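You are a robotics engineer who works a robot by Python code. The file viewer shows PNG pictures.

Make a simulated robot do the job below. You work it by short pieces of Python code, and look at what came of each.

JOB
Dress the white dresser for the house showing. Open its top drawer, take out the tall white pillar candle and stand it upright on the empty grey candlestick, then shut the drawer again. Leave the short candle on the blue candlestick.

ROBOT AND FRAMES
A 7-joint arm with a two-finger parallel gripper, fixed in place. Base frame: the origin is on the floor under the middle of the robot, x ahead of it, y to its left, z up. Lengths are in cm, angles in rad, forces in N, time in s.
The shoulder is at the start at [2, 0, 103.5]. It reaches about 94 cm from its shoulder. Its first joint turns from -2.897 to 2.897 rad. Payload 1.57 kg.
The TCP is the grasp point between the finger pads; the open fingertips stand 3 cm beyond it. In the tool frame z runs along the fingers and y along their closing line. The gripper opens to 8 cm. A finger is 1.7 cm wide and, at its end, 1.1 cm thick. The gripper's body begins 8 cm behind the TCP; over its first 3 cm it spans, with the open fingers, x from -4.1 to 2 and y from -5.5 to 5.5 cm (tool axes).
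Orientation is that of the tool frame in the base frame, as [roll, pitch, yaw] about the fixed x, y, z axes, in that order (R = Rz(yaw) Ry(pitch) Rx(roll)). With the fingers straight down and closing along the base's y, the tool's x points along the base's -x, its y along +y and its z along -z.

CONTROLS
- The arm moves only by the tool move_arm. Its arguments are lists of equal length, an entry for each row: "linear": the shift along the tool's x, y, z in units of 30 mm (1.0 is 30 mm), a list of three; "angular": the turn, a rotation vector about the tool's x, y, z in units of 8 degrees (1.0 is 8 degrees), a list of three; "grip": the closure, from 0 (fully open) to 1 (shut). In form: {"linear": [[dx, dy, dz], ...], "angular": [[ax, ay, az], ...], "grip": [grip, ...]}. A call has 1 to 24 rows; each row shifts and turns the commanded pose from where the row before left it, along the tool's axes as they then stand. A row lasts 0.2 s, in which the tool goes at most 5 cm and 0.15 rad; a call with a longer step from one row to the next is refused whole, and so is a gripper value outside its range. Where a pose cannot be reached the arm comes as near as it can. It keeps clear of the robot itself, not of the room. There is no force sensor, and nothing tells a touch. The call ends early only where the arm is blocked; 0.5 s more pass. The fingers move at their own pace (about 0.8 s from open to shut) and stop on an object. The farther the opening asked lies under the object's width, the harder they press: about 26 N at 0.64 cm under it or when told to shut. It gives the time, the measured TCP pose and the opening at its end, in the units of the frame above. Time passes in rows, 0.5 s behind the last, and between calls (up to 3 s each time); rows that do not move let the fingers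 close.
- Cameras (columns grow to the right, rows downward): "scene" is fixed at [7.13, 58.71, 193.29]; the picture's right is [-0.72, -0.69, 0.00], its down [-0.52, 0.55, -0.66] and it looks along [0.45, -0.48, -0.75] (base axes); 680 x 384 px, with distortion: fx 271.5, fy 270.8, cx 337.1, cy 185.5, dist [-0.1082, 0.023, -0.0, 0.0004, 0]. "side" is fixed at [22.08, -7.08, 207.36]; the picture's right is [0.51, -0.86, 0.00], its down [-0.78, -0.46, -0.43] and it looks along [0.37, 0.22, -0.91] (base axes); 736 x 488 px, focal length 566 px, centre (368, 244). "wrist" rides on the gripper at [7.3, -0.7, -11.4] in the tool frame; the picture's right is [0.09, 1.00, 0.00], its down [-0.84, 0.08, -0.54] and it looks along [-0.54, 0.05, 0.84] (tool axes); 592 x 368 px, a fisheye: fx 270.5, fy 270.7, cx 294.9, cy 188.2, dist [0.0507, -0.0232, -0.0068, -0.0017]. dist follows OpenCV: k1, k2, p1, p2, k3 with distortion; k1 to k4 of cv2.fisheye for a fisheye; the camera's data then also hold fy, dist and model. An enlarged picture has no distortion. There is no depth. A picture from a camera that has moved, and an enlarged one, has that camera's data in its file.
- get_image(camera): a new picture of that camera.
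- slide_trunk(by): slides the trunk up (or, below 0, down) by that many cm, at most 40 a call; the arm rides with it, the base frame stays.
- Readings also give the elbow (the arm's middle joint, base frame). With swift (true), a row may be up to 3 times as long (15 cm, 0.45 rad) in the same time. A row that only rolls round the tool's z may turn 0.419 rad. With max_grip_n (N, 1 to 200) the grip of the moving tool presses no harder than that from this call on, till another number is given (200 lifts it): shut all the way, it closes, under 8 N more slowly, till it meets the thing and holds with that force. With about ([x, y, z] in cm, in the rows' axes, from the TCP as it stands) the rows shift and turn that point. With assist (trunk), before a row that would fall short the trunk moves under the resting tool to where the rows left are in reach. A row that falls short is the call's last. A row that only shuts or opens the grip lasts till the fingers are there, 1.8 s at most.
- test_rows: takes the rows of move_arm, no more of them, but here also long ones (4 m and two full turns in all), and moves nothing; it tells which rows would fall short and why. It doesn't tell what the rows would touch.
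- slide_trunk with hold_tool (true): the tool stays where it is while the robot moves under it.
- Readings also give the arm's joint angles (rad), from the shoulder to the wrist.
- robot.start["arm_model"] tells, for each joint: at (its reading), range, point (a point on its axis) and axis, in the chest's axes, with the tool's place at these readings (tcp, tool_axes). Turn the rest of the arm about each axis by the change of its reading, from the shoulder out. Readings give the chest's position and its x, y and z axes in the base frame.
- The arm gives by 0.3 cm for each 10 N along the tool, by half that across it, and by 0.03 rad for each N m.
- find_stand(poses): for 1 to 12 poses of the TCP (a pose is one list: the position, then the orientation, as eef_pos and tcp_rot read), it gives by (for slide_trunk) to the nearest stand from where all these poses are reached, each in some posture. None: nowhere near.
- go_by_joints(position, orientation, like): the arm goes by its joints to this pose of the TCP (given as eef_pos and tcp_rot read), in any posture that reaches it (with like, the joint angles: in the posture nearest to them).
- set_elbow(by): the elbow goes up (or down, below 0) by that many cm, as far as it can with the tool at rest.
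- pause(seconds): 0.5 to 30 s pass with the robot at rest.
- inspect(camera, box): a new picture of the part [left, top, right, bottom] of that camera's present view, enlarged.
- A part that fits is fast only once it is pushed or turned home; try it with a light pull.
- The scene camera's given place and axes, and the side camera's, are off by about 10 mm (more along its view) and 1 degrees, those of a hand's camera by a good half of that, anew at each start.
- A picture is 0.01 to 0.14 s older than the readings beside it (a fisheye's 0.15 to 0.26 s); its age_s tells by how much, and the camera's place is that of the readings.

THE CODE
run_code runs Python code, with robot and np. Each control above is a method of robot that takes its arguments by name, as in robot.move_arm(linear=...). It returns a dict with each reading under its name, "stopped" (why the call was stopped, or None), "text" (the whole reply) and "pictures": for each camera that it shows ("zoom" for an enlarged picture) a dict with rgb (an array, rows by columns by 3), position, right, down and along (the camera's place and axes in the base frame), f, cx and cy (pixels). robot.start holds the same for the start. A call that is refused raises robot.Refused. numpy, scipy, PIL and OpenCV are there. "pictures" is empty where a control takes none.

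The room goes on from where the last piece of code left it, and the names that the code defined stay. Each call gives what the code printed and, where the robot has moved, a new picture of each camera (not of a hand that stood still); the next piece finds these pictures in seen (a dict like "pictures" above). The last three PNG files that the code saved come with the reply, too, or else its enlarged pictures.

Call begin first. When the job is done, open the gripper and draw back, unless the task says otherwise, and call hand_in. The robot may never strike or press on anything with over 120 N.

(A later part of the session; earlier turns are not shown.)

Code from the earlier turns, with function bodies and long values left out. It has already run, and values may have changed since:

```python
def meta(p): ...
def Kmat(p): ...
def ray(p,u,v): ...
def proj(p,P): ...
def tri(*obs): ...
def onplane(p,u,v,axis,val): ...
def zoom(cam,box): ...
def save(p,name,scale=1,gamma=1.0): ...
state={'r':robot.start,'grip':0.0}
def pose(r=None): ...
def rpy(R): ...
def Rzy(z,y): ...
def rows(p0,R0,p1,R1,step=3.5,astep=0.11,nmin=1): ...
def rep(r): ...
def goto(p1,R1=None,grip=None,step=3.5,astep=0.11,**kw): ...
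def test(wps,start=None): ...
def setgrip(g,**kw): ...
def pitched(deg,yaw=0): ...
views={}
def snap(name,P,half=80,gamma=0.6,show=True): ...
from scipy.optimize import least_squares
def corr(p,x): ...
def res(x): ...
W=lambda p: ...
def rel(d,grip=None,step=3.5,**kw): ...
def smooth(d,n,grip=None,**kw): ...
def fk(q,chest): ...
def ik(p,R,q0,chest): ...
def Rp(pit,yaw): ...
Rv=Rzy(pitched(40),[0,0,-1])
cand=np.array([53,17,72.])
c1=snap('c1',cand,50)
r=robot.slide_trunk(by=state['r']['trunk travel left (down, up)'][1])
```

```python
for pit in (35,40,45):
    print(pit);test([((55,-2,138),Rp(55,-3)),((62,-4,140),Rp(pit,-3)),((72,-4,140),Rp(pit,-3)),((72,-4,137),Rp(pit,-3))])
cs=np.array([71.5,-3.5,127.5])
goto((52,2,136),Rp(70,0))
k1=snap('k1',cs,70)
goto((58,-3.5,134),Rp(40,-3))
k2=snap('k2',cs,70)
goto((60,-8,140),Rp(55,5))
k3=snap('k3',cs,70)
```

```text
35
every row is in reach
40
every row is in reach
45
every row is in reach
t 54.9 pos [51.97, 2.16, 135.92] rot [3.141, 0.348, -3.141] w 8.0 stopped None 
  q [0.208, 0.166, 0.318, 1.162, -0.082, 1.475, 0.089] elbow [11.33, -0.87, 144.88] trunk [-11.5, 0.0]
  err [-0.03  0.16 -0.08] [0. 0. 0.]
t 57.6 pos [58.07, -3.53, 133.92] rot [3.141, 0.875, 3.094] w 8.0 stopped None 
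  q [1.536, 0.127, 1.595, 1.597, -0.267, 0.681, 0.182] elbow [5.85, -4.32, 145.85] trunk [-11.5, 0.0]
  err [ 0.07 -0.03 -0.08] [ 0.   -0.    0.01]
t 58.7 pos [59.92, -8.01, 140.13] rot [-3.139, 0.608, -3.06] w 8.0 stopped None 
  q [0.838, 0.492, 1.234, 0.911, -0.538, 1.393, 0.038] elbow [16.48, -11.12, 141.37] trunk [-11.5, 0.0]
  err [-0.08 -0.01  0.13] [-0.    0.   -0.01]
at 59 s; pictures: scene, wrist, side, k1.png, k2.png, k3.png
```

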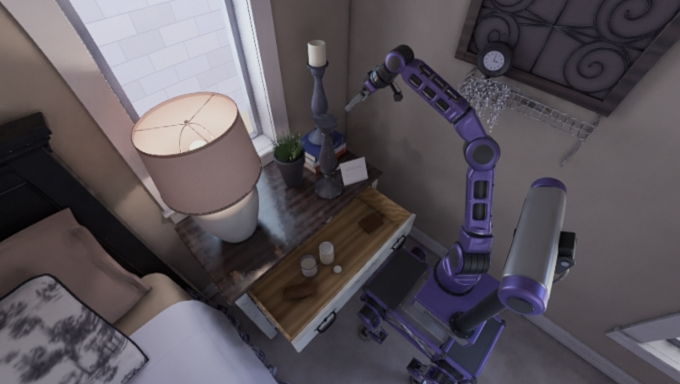

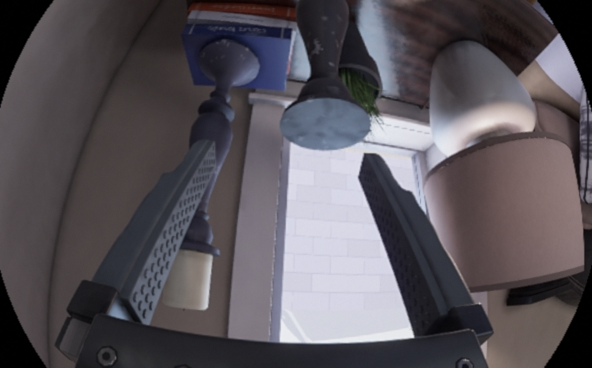

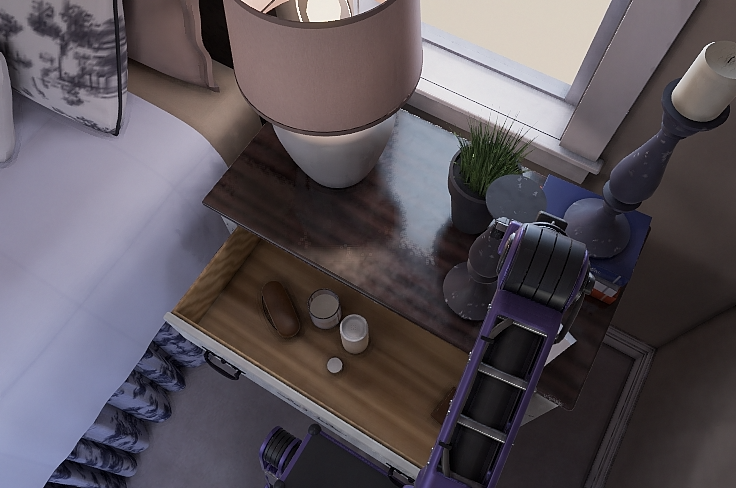

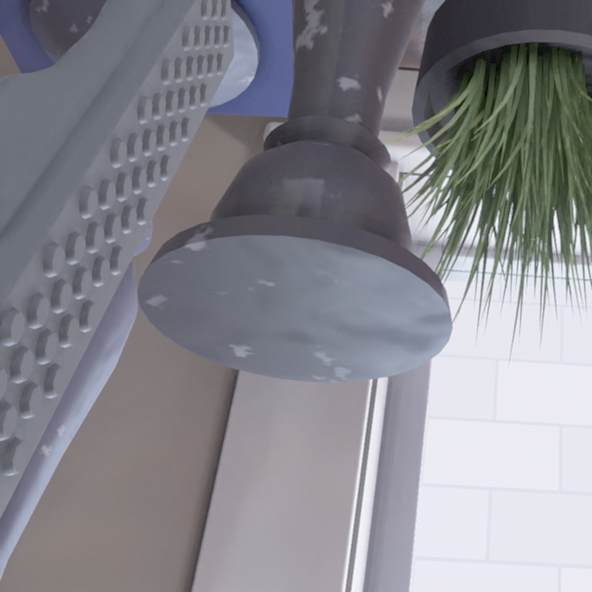

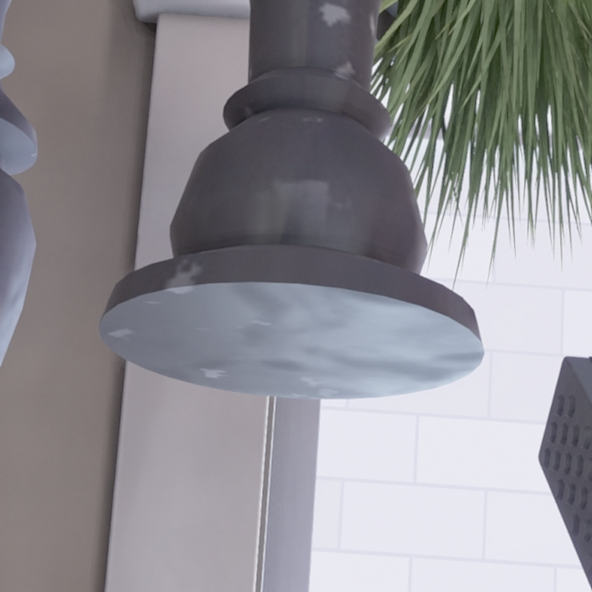

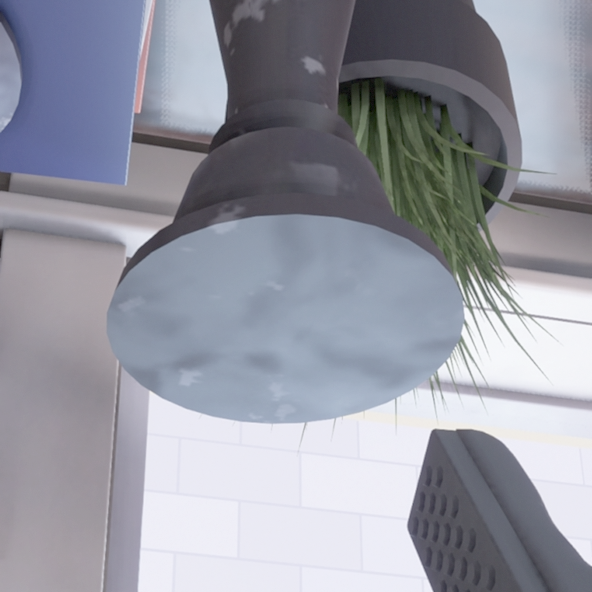

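```python
e1=[(138,296),(200,241),(260,235),(340,244),(420,278),(452,323),(420,366),(340,380),(240,370),(170,338)]
e2=[(99,330),(150,293),(240,282),(330,287),(420,307),(484,352),(440,387),(340,399),(240,393),(140,367)]
e3=[(107,318),(150,254),(220,222),(300,214),(380,229),(440,265),(464,316),(430,378),(360,412),(280,422),(200,412),(135,374)]
def fitcircle(obs,x0,fixz=None):
    def f(x):
        z=x[2] if fixz is None else fixz
        out=[]
        th=np.linspace(0,2*np.pi,1440)
        C=np.stack([x[0]+x[3]*np.cos(th),x[1]+x[3]*np.sin(th),z+0*th],1)
        for p,es in obs:
            uv=proj(p,C);T=np.gradient(uv,axis=0);T/=np.linalg.norm(T,axis=1)[:,None]
            for e in es:
                i=np.argmin(np.linalg.norm(uv-e,axis=1));dd=np.array(e)-uv[i];out.append(T[i,0]*dd[1]-T[i,1]*dd[0])
        return np.array(out)
    s_=least_squares(f,x0,diff_step=1e-4);return s_.x,np.sqrt(np.mean(s_.fun**2))
print(fitcircle([(W(k1),e1),(W(k2),e2),(W(k3),e3)],[71.5,-3.5,127.5,5]))
print('raw',fitcircle([(k1,e1),(k2,e2),(k3,e3)],[71.5,-3.5,127.5,5]))
print(tri((W(k1),240,351),(W(k2),212,373),(W(k3),189,377)),tri((W(k1),156,300),(W(k2),121,333),(W(k3),130,304)))
ec=[(137,358),(176,264),(270,225),(365,264),(403,358),(365,452),(270,491),(176,452)]
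for z in (73.5,74.5,75.5): print(z,fitcircle([(W(c1),ec)],[53,17,z,3.3],fixz=z))
d3=zoom('side',[290,270,400,390]);save(d3,'d3.png',gamma=0.6)
d4=zoom('scene',[290,225,360,290]);save(d4,'d4.png',gamma=0.6)
```

```text
(array([ 70.69,  -3.42, 128.92,   4.76]), np.float64(7.302108244953505))
raw (array([ 70.54,  -3.82, 128.87,   4.87]), np.float64(10.571428500011113))
(array([ 73.16,  -5.48, 129.09]), array([0.32, 0.21, 0.22])) (array([ 70.28,  -7.59, 128.97]), array([0.31, 0.26, 0.2 ]))
73.5 (array([  53.9 ,   16.88, 1457.33,    3.63]), np.float64(1.8563611223094298))
74.5 (array([53.46, 16.82, 74.5 ,  3.53]), np.float64(1.856361141294751))
75.5 (array([53.03, 16.77, 75.86,  3.42]), np.float64(1.8563611475192605))
at 59 s; pictures: d3.png, d4.png
```

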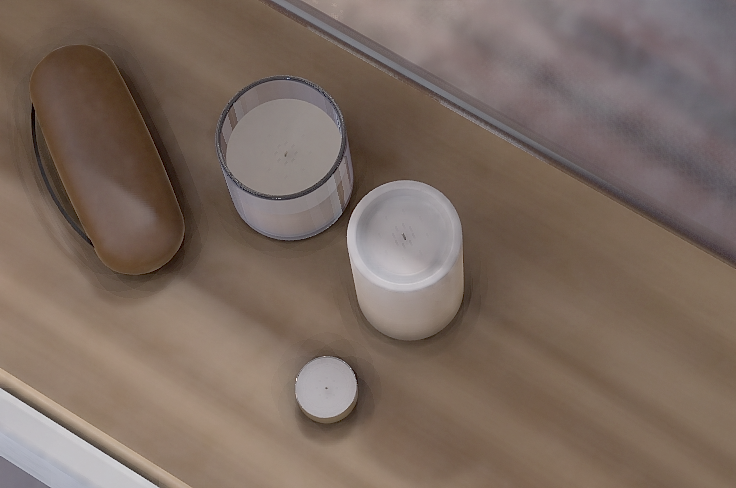

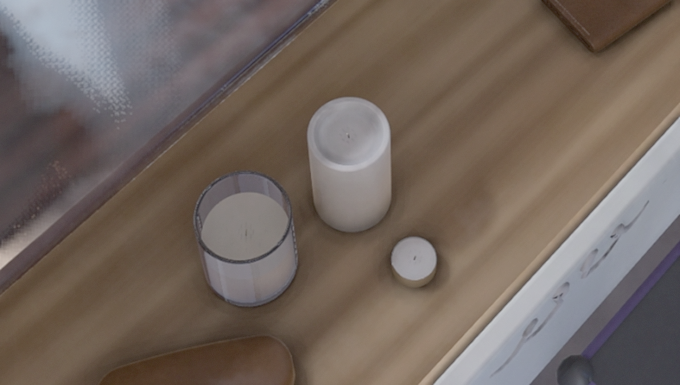

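```python
print('candle top',tri((d3,404,236),(d4,348,133)), tri((d3,404,236),(d4,348,133),(W(c1),270,358)))
for z in (74,75,76):
    print(z,np.linalg.norm(onplane(d3,347,236,2,z)-onplane(d3,462,236,2,z)))
Rk=Rp(42,15)
test([((50,5,128),Rp(65,8)),((50,14,105),Rp(60,15)),((50,16,90),Rk),((53,17,71.5),Rk)])
test([((50,5,128),Rp(65,8)),((50,14,105),Rp(60,15)),((50,16,90),Rk),((53,17,71.5),Rk),((53,17,75),Rk),((51,17,78),Rk),((51,17,100),Rk),((56,8,120),Rp(42,8)),((60,-2,141),Rp(42,-3)),((71,-3.4,141),Rp(42,-3))])
f1=zoom('side',[155,295,245,375]);save(f1,'f1.png',gamma=0.6)
f2=zoom('scene',[275,310,345,360]);save(f2,'f2.png',gamma=0.6)
```

```text
candle top (array([54.68, 16.4 , 74.34]), array([0.03, 0.03])) (array([54.39, 16.53, 73.86]), array([0.38, 0.53, 0.89]))
74 6.881419722318579
75 6.829819394466765
76 6.778219066614949
would fall short: row 4 (row 4: joint 5 at its end (1 is at the shoulder); short by 3.3 cm and 0.0 rad; another posture of the arm reaches the last pose; with assist the robot looks for a place from which the rows are in reach)
would fall short: row 4 (row 4: joint 5 at its end (1 is at the shoulder); short by 3.3 cm and 0.0 rad; another posture of the arm reaches the last pose; with assist the robot looks for a place from which the rows are in reach)
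at 59 s; pictures: scene, wrist, side, f1.png, f2.png
```

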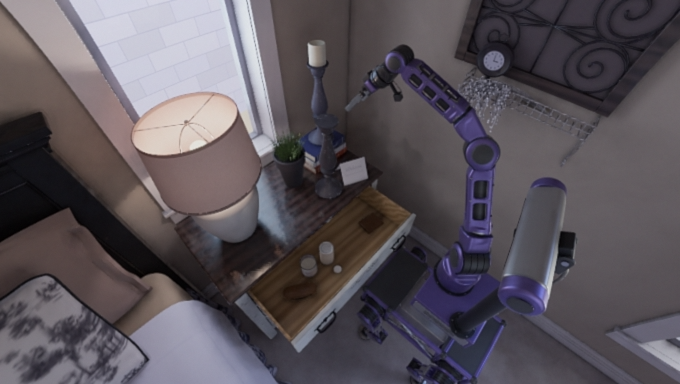

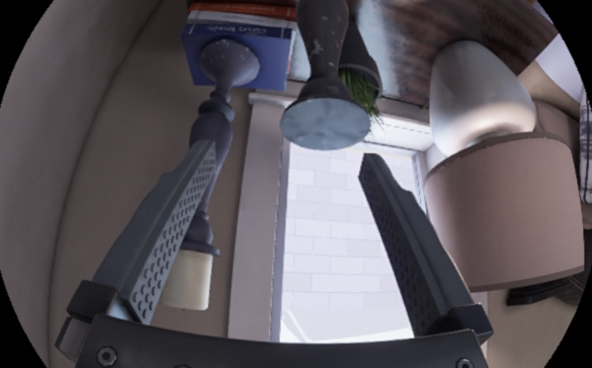

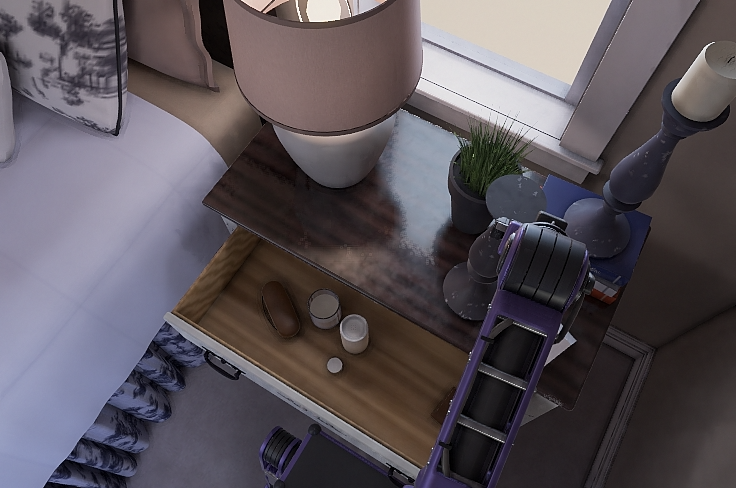

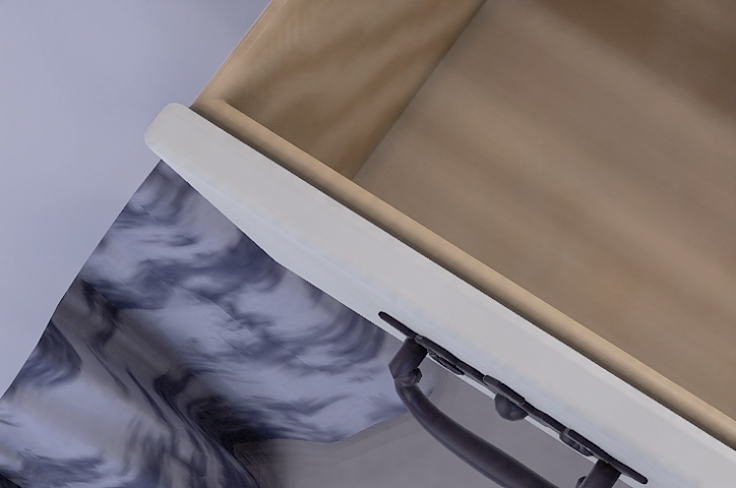

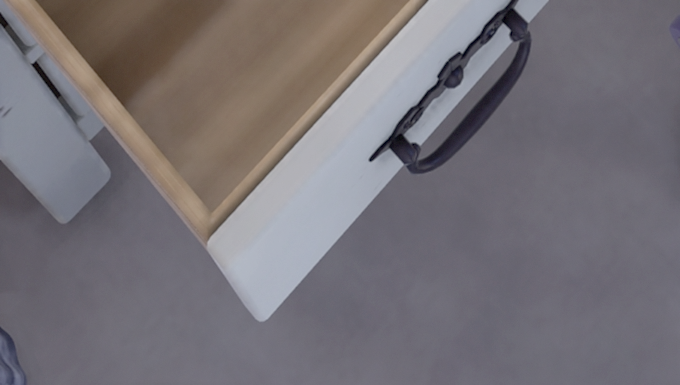

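```python
print('front top inner corner',tri((f1,176,103),(f2,208,243)),'inner box corner',tri((f1,221,100),(f2,210,213)),'handle tip',tri((f1,379,313),(f2,369,161)))
for pit in (42,45):
  for yaw in (-20,-10,0,35,45):
    Rk=Rp(pit,yaw)
    print(pit,yaw,'wrist',np.array([53,17,71.5])-22.5*Rk[:,2],end=' ')
    test([((50,5,128),Rp(65,yaw)),((50,14,105),Rp(60,yaw)),((50,16,90),Rk),((53,17,70.5),Rk),((51,17,78),Rk),((51,17,100),Rk),((56,8,120),Rp(pit,yaw)),((60,-2,141),Rp(pit,-3)),((71,-3.4,141),Rp(pit,-3))])
```

```text
front top inner corner (array([34.35, 56.09, 77.41]), array([0.13, 0.13])) inner box corner (array([35.51, 55.05, 76.62]), array([0.06, 0.06])) handle tip (array([32.28, 46.66, 70.69]), array([0.12, 0.12]))
42 -20 wrist [37.29 22.72 86.56] every row is in reach
42 -10 wrist [36.53 19.9  86.56] every row is in reach
42 0 wrist [36.28 17.   86.56] every row is in reach
42 35 wrist [39.3   7.41 86.56] every row is in reach
42 45 wrist [41.18  5.18 86.56] every row is in reach
45 -20 wrist [38.05 22.44 87.41] every row is in reach
45 -10 wrist [37.33 19.76 87.41] every row is in reach
45 0 wrist [37.09 17.   87.41] every row is in reach
45 35 wrist [39.97  7.87 87.41] every row is in reach
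45 45 wrist [41.75  5.75 87.41] every row is in reach
at 59 s; pictures: scene, wrist, side
```

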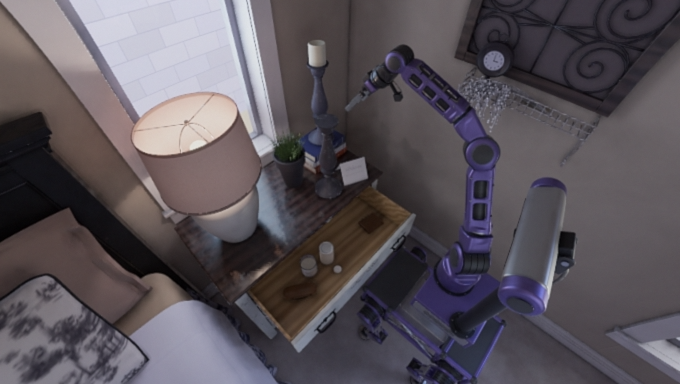

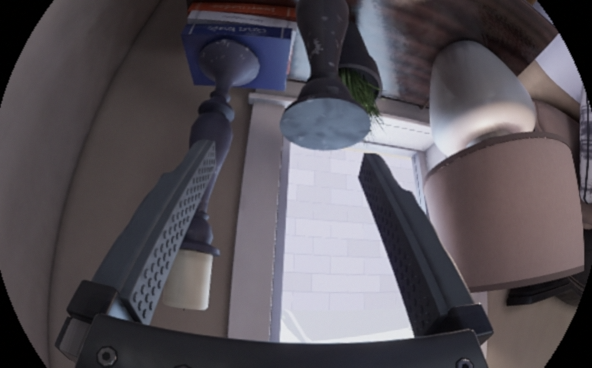

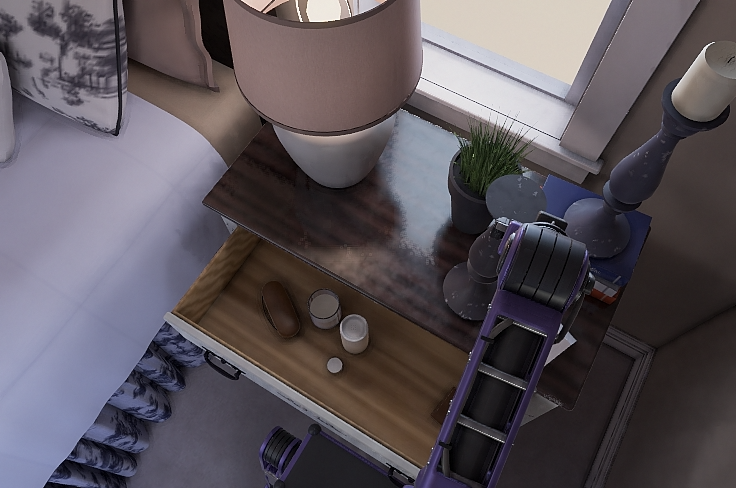

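```python
Rk=Rp(42,-8)
goto((50,5,128),Rp(65,-8))
goto((50,14,105),Rp(60,-8))
cand=np.array([52.6,17,74])
goto((48,17.5,90),Rk)
goto((47,17.8,81),Rk,step=2)
c2=snap('c2',cand-[0,0,2],90)
```

```text
t 60.8 pos [50.08, 4.92, 128.1] rot [3.141, 0.439, 3.002] w 8.0 stopped None 
  q [1.265, 0.178, 1.599, 1.593, -0.391, 1.164, 0.522] elbow [7.46, -4.93, 145.38] trunk [-11.5, 0.0]
  err [ 0.08 -0.08  0.1 ] [ 0. -0.  0.]
t 62.9 pos [49.86, 13.96, 105.08] rot [3.138, 0.52, 3.007] w 8.0 stopped None 
  q [0.478, 0.344, 1.012, 2.07, -1.023, 0.672, 1.34] elbow [15.77, -3.64, 143.03] trunk [-11.5, 0.0]
  err [-0.14 -0.04  0.08] [0.   0.   0.01]
t 64.5 pos [47.91, 17.62, 89.72] rot [3.136, 0.843, 2.997] w 8.0 stopped None 
  q [0.03, 0.744, 0.702, 2.293, -2.164, 1.021, 2.548] elbow [28.47, 1.62, 134.84] trunk [-11.5, 0.0]
  err [-0.09  0.12 -0.28] [ 0.   -0.01 -0.  ]
t 65.9 pos [47.12, 17.86, 81.17] rot [-3.136, 0.838, 3.004] w 8.0 stopped None 
  q [-0.042, 0.998, 0.607, 2.236, -2.335, 1.157, 2.672] elbow [33.75, 3.44, 126.69] trunk [-11.5, 0.0]
  err [0.12 0.06 0.17] [-0.  0. -0.]
at 66 s; pictures: scene, wrist, side, c2.png
```

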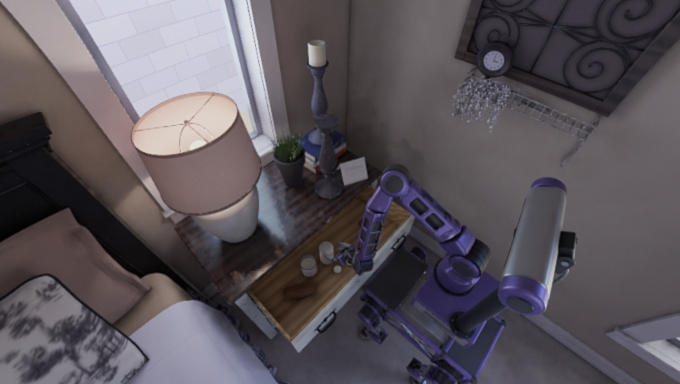

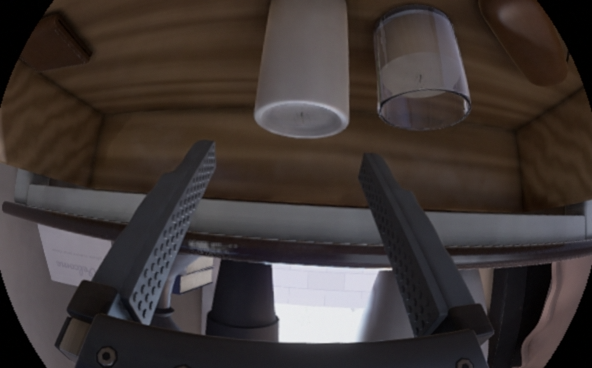

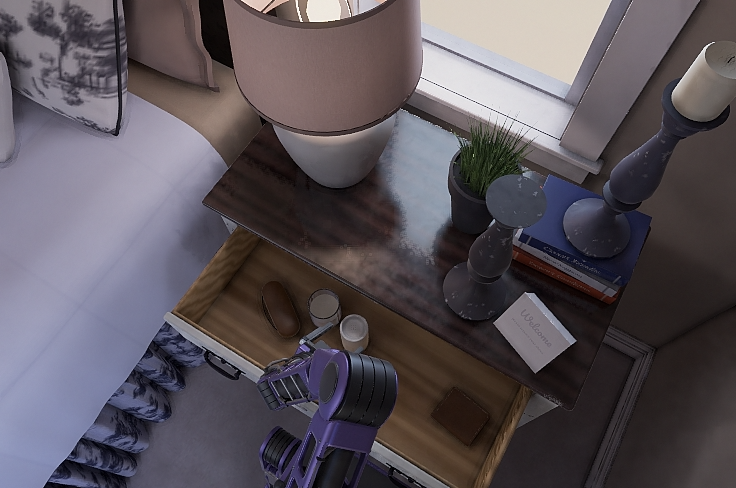

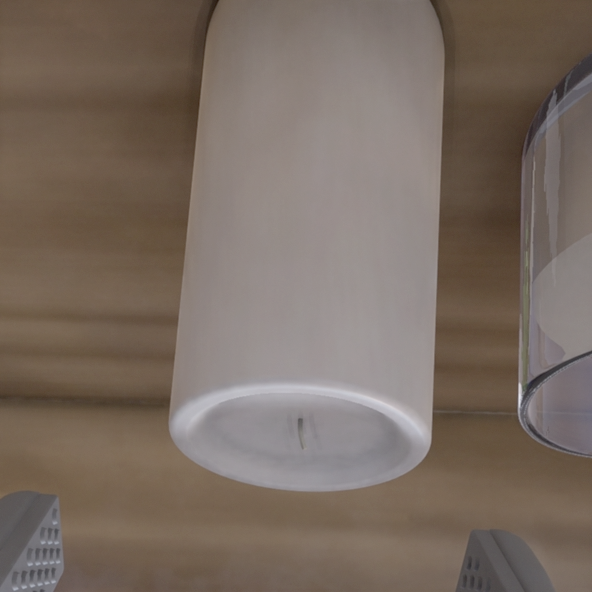

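```python
ec2=[(169,428),(190,461),(240,483),(305,491),(370,484),(415,465),(431,441)]
print(fitcircle([(W(c1),ec),(W(c2),ec2)],[52.6,17,76,3.4]))
print('wick',tri((W(c1),272,358),(W(c2),301,420)))
def cyl_from_edges(p,L,Rr):
    # vertical cylinder tangent bearings
    out=[]
    for u,v in L+Rr:
        o,d=ray(p,u,v);out.append(np.arctan2(d[1],d[0]))
    return o,np.degrees(out)
o,an=cyl_from_edges(W(c2),[(204,55),(188,230),(172,400)],[(444,60),(438,250),(433,400)]);print(o,an)
mid=np.radians((an[:3].mean()+an[3:].mean())/2);half=np.radians((an[3:].mean()-an[:3].mean())/2)
for rr in (3.3,3.4,3.5): print(rr,o[:2]+rr/np.sin(half)*np.array([np.cos(mid),np.sin(mid)]))
# bottom near edge in c1
for z in (63,64,65): print(z,onplane(W(c1),287,83,2,z))
p,R=pose();print('top edge',[onplane(W(views['c2']['w']),300,v,2,85) for v in (250,266)])
```

```text
(array([53.2 , 17.11, 75.25,  3.57]), np.float64(11.307510505737723))
wick (array([53.24, 17.25, 74.57]), array([0.45, 0.45]))
[34.35 19.27 83.7 ] [-15.98 -15.75 -15.59   5.82   5.99   6.1 ]
3.3 [51.78 17.78]
3.4 [52.31 17.73]
3.5 [52.84 17.68]
63 [49.87 15.88 63.  ]
64 [49.63 15.86 64.  ]
65 [49.38 15.84 65.  ]
top edge [array([56.62, 18.07, 85.  ]), array([45.43, 18.72, 85.  ])]
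at 66 s; pictures: none, as the robot has not moved
```

```python
G=np.array([52.6,17.6,72.3])
goto(G-Rk[:,2]*7,Rk,step=1.5)
c3=snap('c3',G,115)
c3s=zoom('scene',[295,225,375,290]);save(c3s,'c3s.png',gamma=0.6)
test([(G,Rk),(G-[0,0,1],Rk)])
```

```text
t 66.9 pos [47.19, 18.11, 77.59] rot [3.138, 0.763, 3.009] w 8.0 stopped None 
  q [-0.035, 1.079, 0.586, 2.171, -2.361, 1.089, 2.649] elbow [35.0, 3.11, 124.49] trunk [-11.5, 0.0]
  err [-0.26 -0.21  0.61] [0.01 0.07 0.01]
every row is in reach
at 67 s; pictures: scene, wrist, side, c3.png, c3s.png
```

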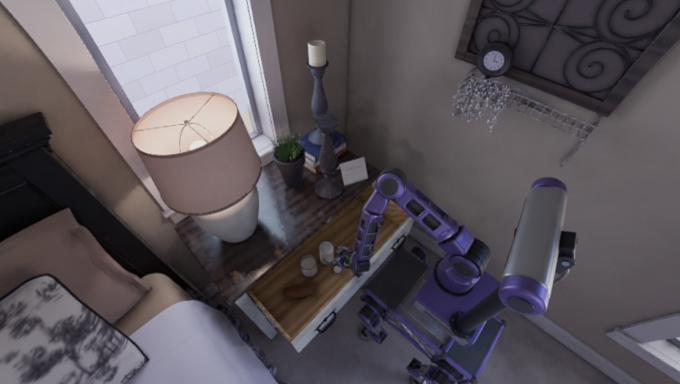

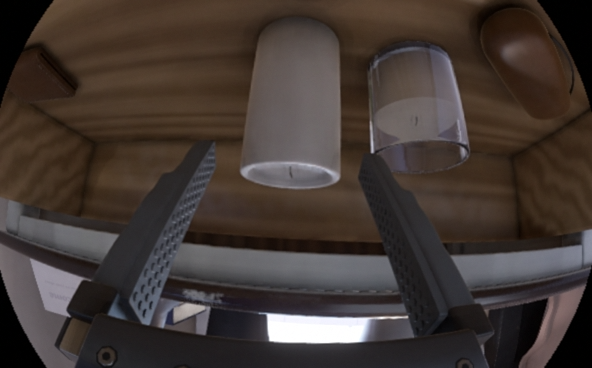

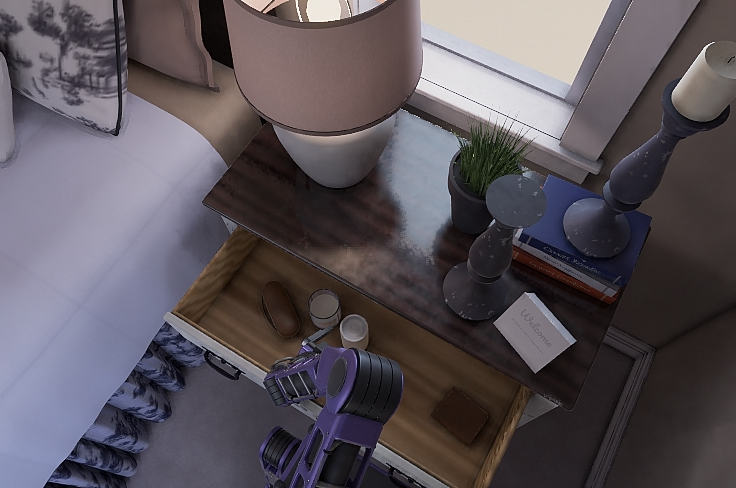

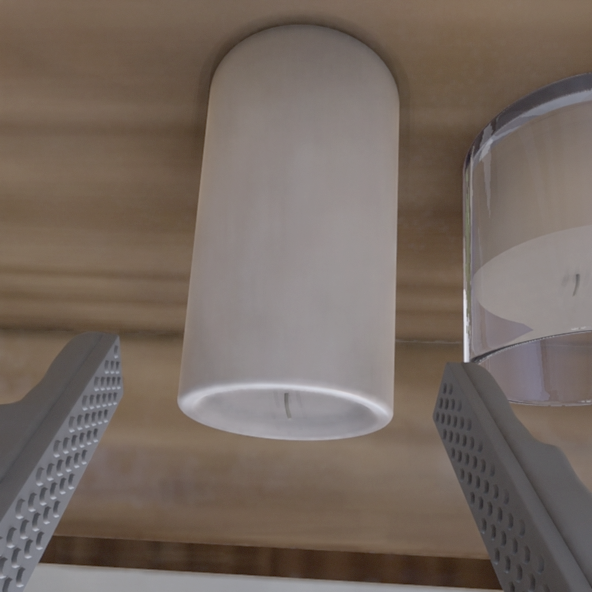

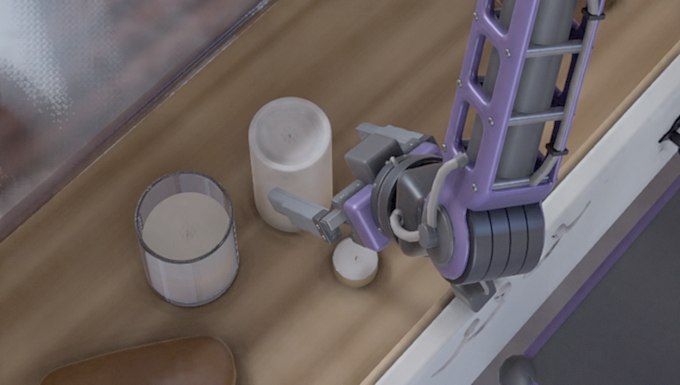

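```python
smooth([0,0,5.5],6)
c3s=zoom('scene',[295,225,375,290]);save(c3s,'c3s.png',gamma=0.6)
d3b=zoom('side',[290,270,400,390]);save(d3b,'d3b.png',gamma=0.6)
```

```text
t 68.3 pos [47.1, 18.11, 82.54] rot [-3.136, 0.836, 3.003] w 8.0 stopped None 
  q [-0.035, 0.965, 0.63, 2.243, -2.304, 1.145, 2.649] elbow [33.18, 3.16, 128.48] trunk [-11.5, 0.0]
  err [-0.09  0.   -0.55]
at 68 s; pictures: scene, wrist, side, c3s.png, d3b.png
```

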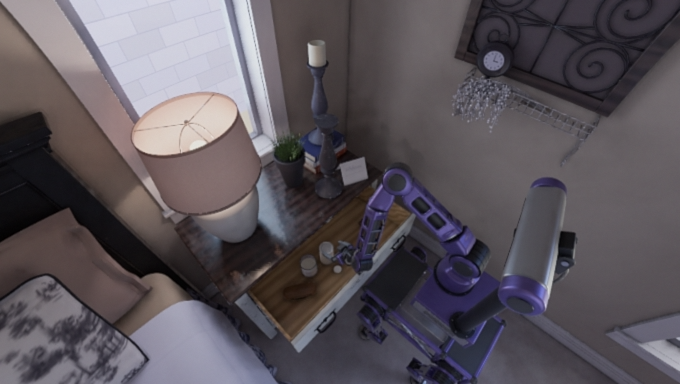

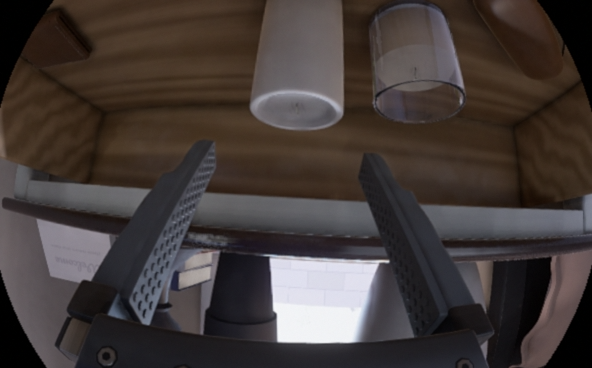

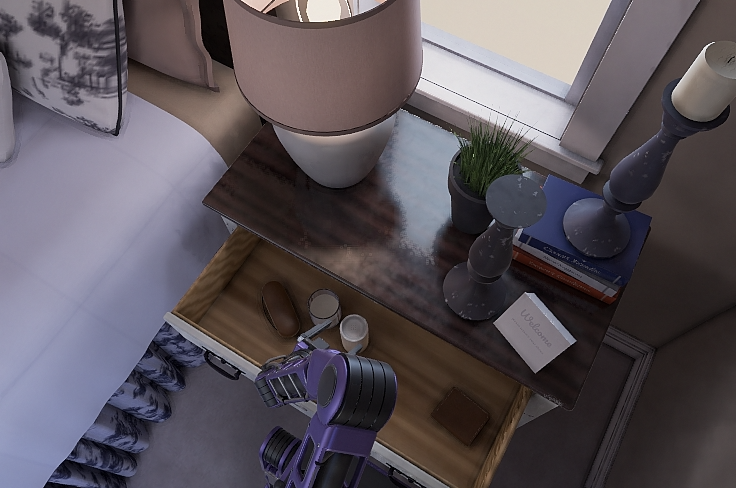

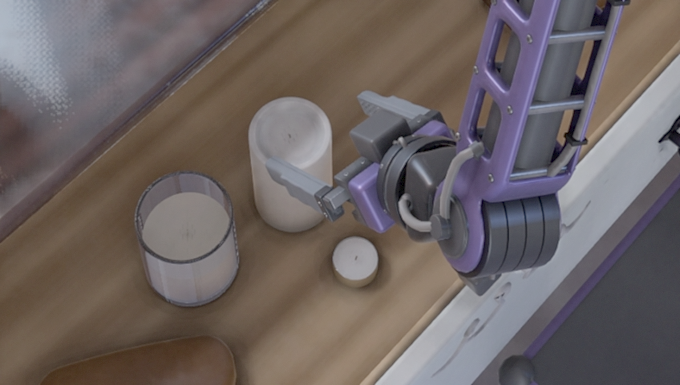

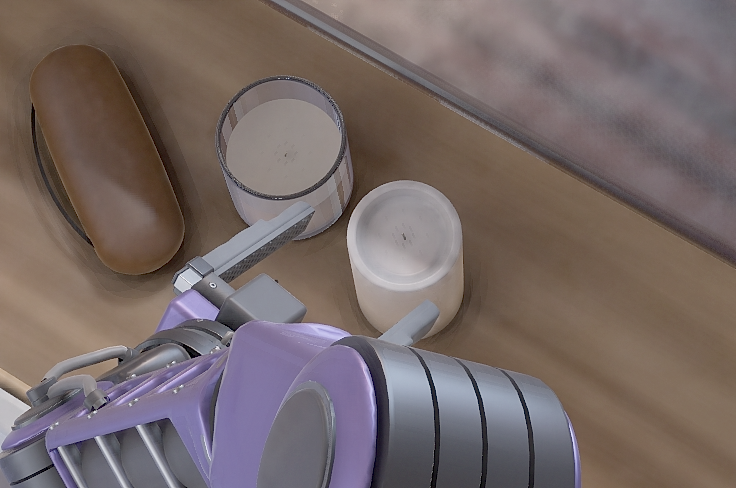

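```python
def cylfit(p,L,Rr,rr=3.42):
    o,an=cyl_from_edges(p,L,Rr);n=len(L)
    mid=np.radians((an[:n].mean()+an[n:].mean())/2);half=abs(np.radians((an[n:].mean()-an[:n].mean())/2))
    return o[:2]+rr/np.sin(half)*np.array([np.cos(mid),np.sin(mid)]),an
cxy,an=cylfit(W(c3),[(210,95),(196,230),(180,380)],[(399,105),(397,240),(394,390)]);print(cxy,an)
def height_at(p,u,v,cxy,rr):
    o,d=ray(p,u,v);h=np.linalg.norm(d[:2]);D=np.linalg.norm(cxy-o[:2])
    return o[2]+d[2]/h*(D+rr)
print('bottom',height_at(W(c3),303,24,cxy,-3.3),'top far',height_at(W(c3),286,440,cxy,3.2),'top near',height_at(W(c3),287,386,cxy,-3.2))
goto((52.9,17.6,81.5),Rk,step=1.5)
c4=snap('c4',[52.6,17.6,75],100)
c4s=zoom('scene',[295,225,375,290]);save(c4s,'c4s.png',gamma=0.6)
```

```text
[52.36 17.76] [-16.82 -16.66 -16.55   5.52   5.59   5.59]
bottom 63.97825674257098 top far 75.79831325842436 top near 75.88084489558754
t 69.5 pos [52.78, 17.55, 81.45] rot [-3.136, 0.836, 3.002] w 8.0 stopped None 
  q [-0.003, 1.009, 0.59, 2.087, -2.33, 1.037, 2.553] elbow [33.97, 2.19, 126.46] trunk [-11.5, 0.0]
  err [-0.12 -0.05 -0.05] [-0.  0. -0.]
at 70 s; pictures: scene, wrist, side, c4.png, c4s.png
```

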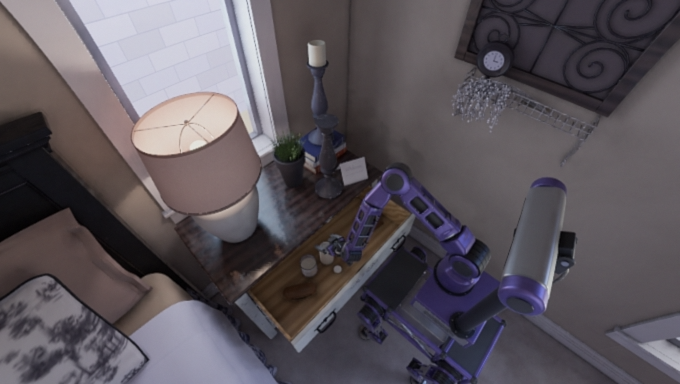

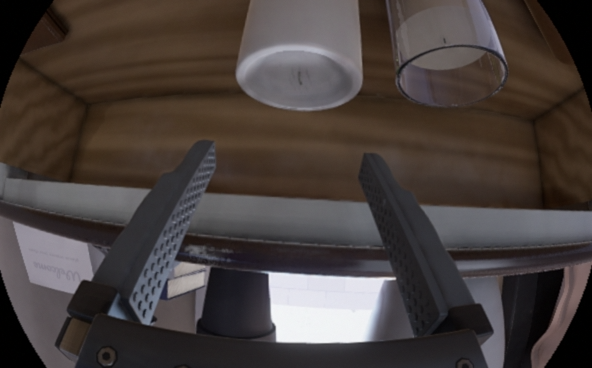

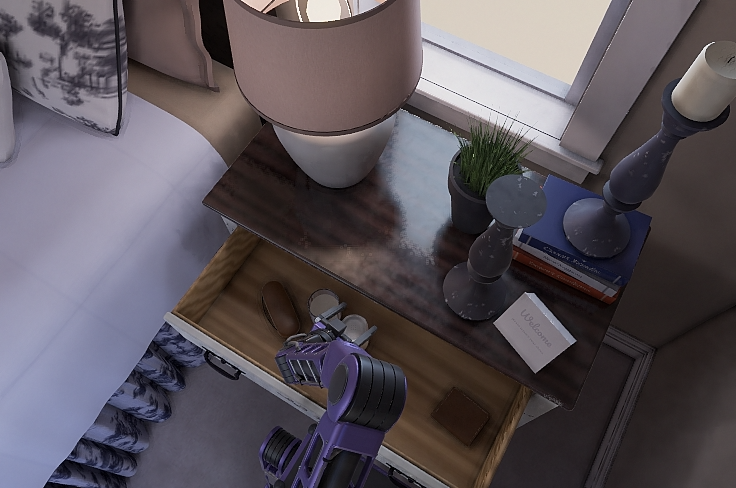

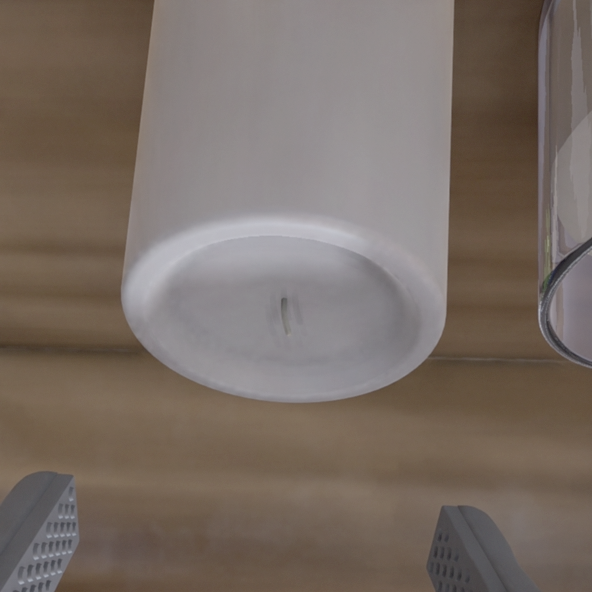

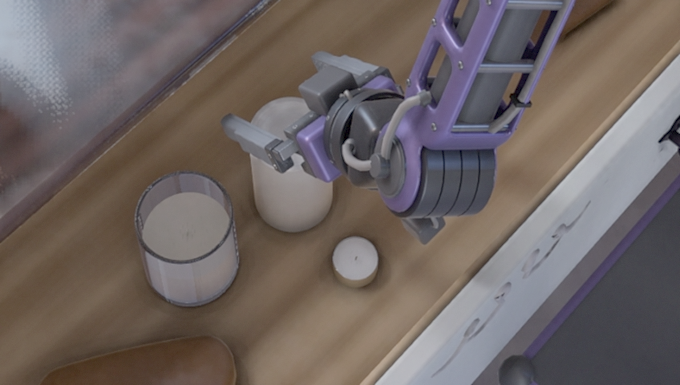

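```python
cxy,an=cylfit(W(c4),[(153,5),(138,140),(124,260)],[(453,5),(450,150),(447,280)]);print(cxy,an)
p,R=pose();print('candle in tool y',(np.r_[cxy,p[2]]-p)@R[:,1],'along',(cxy-p[:2])@[np.cos(np.radians(-8)),np.sin(np.radians(-8))])
print('top far',height_at(W(c4),295,402,cxy,3.3))
# jar
jxy,an=cylfit(W(views['c4']['w']),[(388,20),(394,55)],[(493,20),(503,50)],3.85);print('jar',jxy)
dy=(np.r_[cxy,p[2]]-p)@R[:,1]
smooth(np.array([0,0,-4.5])+R[:,1]*dy*[1,1,0],8)
c5=snap('c5',[52.6,17.6,74],115)
c5s=zoom('scene',[295,225,375,290]);save(c5s,'c5s.png',gamma=0.6)
c5d=zoom('side',[300,280,400,360]);save(c5d,'c5d.png',gamma=0.6)
```

```text
[52.84 17.7 ] [-21.92 -21.73 -21.63   9.14   9.29   9.38]
candle in tool y 0.15707028713019658 along 0.040948245267511056
top far 75.82874691383846
jar [54.11 27.49]
t 71.4 pos [52.77, 17.89, 76.96] rot [-3.134, 0.837, 3.006] w 8.0 stopped None 
  q [-0.031, 1.129, 0.553, 2.026, -2.402, 1.075, 2.595] elbow [35.57, 2.89, 122.99] trunk [-11.5, 0.0]
  err [-0.03  0.18  0.01]
at 71 s; pictures: scene, wrist, side, c5.png, c5s.png, c5d.png
```

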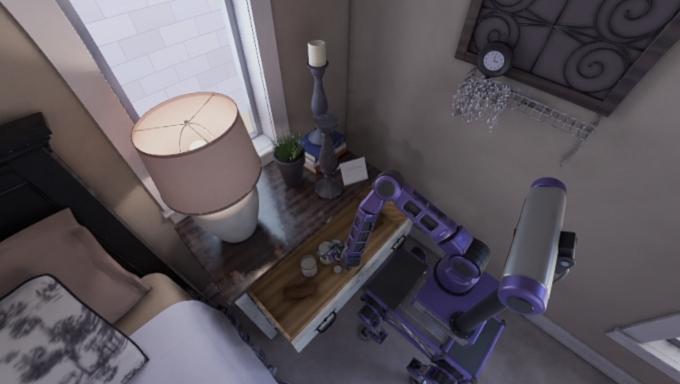

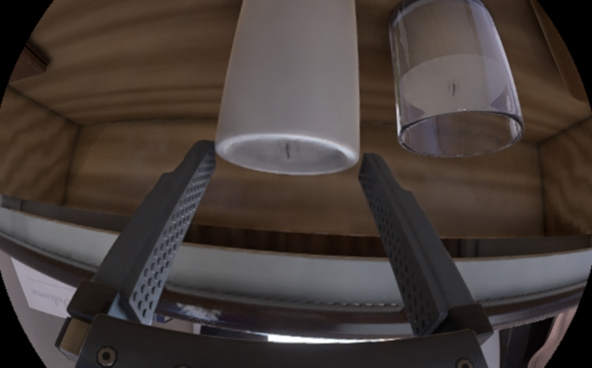

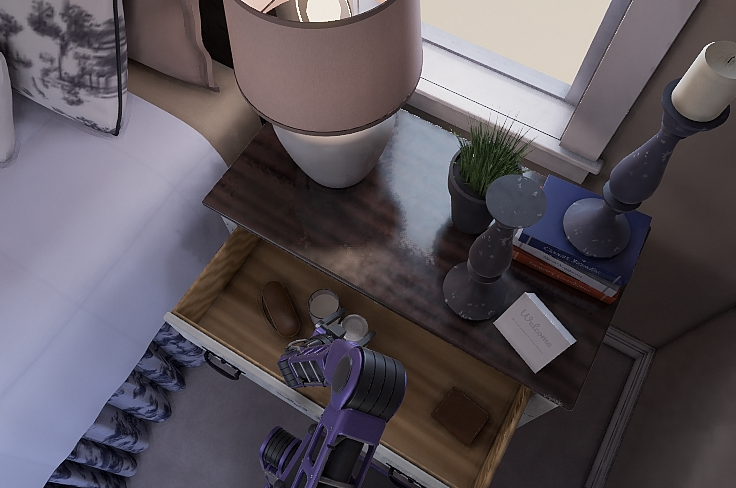

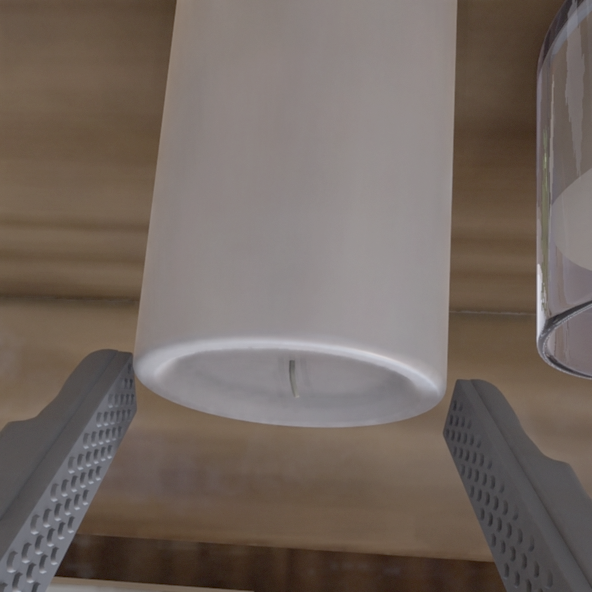

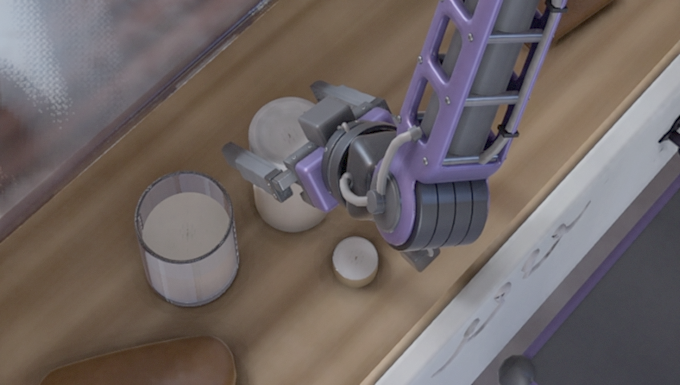

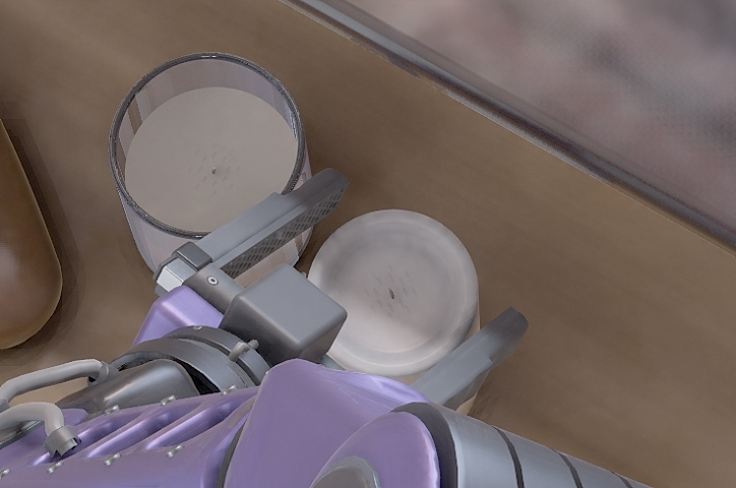

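```python
j1=zoom('wrist',[345,60,535,220]);save(j1,'j1.png',gamma=0.6)
j0=views['c4']['w'];save(j0['rgb'][0:130,370:530],'j0.png',scale=4,gamma=0.6)
cxy,an=cylfit(W(c5),[(176,5),(156,180),(137,340)],[(457,5),(452,180),(447,360)]);print(cxy,an)
p,R=pose();print('candle in tool y',(np.r_[cxy,p[2]]-p)@R[:,1],'along',(cxy-p[:2])@[np.cos(np.radians(-8)),np.sin(np.radians(-8))])
for u,v in [(133,353),(137,407),(457,380),(444,432)]:
    o,d=ray(W(c5),u,v);o=R.T@(o-p);d=R.T@d
    print([o+d*(zz-o[2])/d[2] for zz in (2,2.5,3)])
```

```text
[52.49 17.8 ] [-23.71 -23.43 -23.28   8.33   8.41   8.5 ]
candle in tool y -0.13073036190681636 along -0.26847394600540975
[array([ 1.07, -3.96,  2.  ]), array([ 0.85, -4.1 ,  2.5 ]), array([ 0.63, -4.24,  3.  ])]
[array([-0.42, -3.96,  2.  ]), array([-0.69, -4.1 ,  2.5 ]), array([-0.97, -4.25,  3.  ])]
[array([1.08, 4.05, 2.  ]), array([0.86, 4.21, 2.5 ]), array([0.64, 4.38, 3.  ])]
[array([-0.43,  4.05,  2.  ]), array([-0.7 ,  4.22,  2.5 ]), array([-0.98,  4.38,  3.  ])]
at 71 s; pictures: j1.png, j0.png
```

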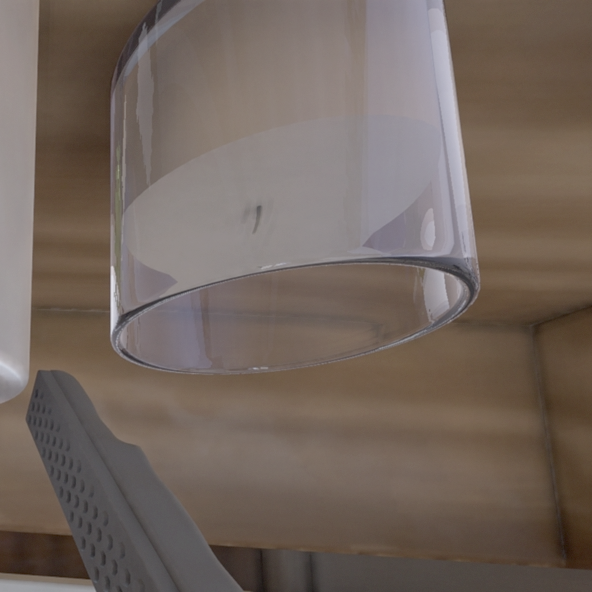

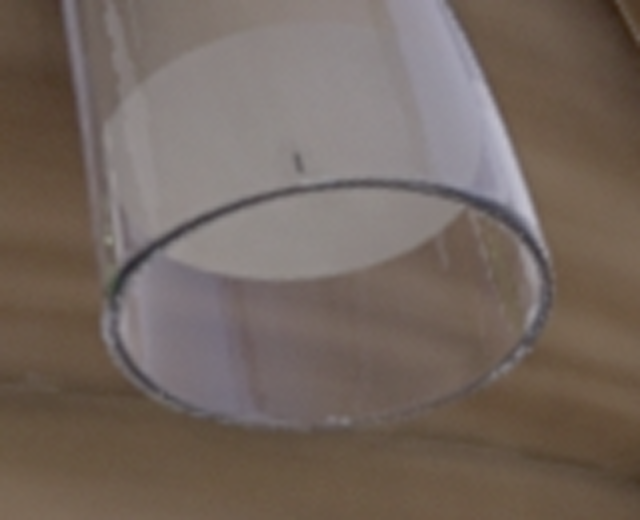

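```python
ej1=[(110,336),(140,365),(210,374),(300,366),(400,343),(465,312),(480,285),(440,258),(370,256),(270,266),(170,294)]
ej0=[(370+(u+.5)/4-.5,(v+.5)/4-.5) for u,v in [(103,320),(140,392),(220,424),(320,429),(440,406),(530,346),(554,285),(510,212),(370,178),(240,203),(140,255)]]
x,e=fitcircle([(W(j1),ej1),(W(j0),ej0)],[54,27.5,73.5,3.9]);print(x,e)
p,R=pose();print('jar near side in tool y',(x[:3]-p)@R[:,1]-x[3])
# finger outer surface from the side picture
for u,v in [(80,385),(100,418),(140,446),(215,560)]:
    o,d=ray(W(j1),u,v);o=R.T@(o-p);d=R.T@d
    print(o+d*(0.85-o[0])/d[0])
```

```text
[55.28 28.44 72.87  4.23] 2.0512664881029474
jar near side in tool y 6.5929662890601515
[0.85 5.22 1.79]
[ 0.85  5.19 -0.02]
[ 0.85  5.73 -1.2 ]
[ 0.85  5.62 -4.74]
at 71 s; pictures: none, as the robot has not moved
```

```python
smooth(np.array([0,0,-4.3])-R[:,1]*0.13*[1,1,0],10)
c6=snap('c6',[52.6,17.6,72],150)
c6s=zoom('scene',[295,225,375,290]);save(c6s,'c6s.png',gamma=0.6)
c6d=zoom('side',[300,280,400,360]);save(c6d,'c6d.png',gamma=0.6)
```

```text
t 73.6 pos [52.82, 17.88, 72.69] rot [-3.135, 0.836, 3.004] w 8.0 stopped None 
  q [-0.051, 1.243, 0.52, 1.955, -2.464, 1.098, 2.627] elbow [36.72, 3.51, 118.48] trunk [-11.5, 0.0]
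  err [0.07 0.12 0.03]
at 74 s; pictures: scene, wrist, side, c6.png, c6s.png, c6d.png
```

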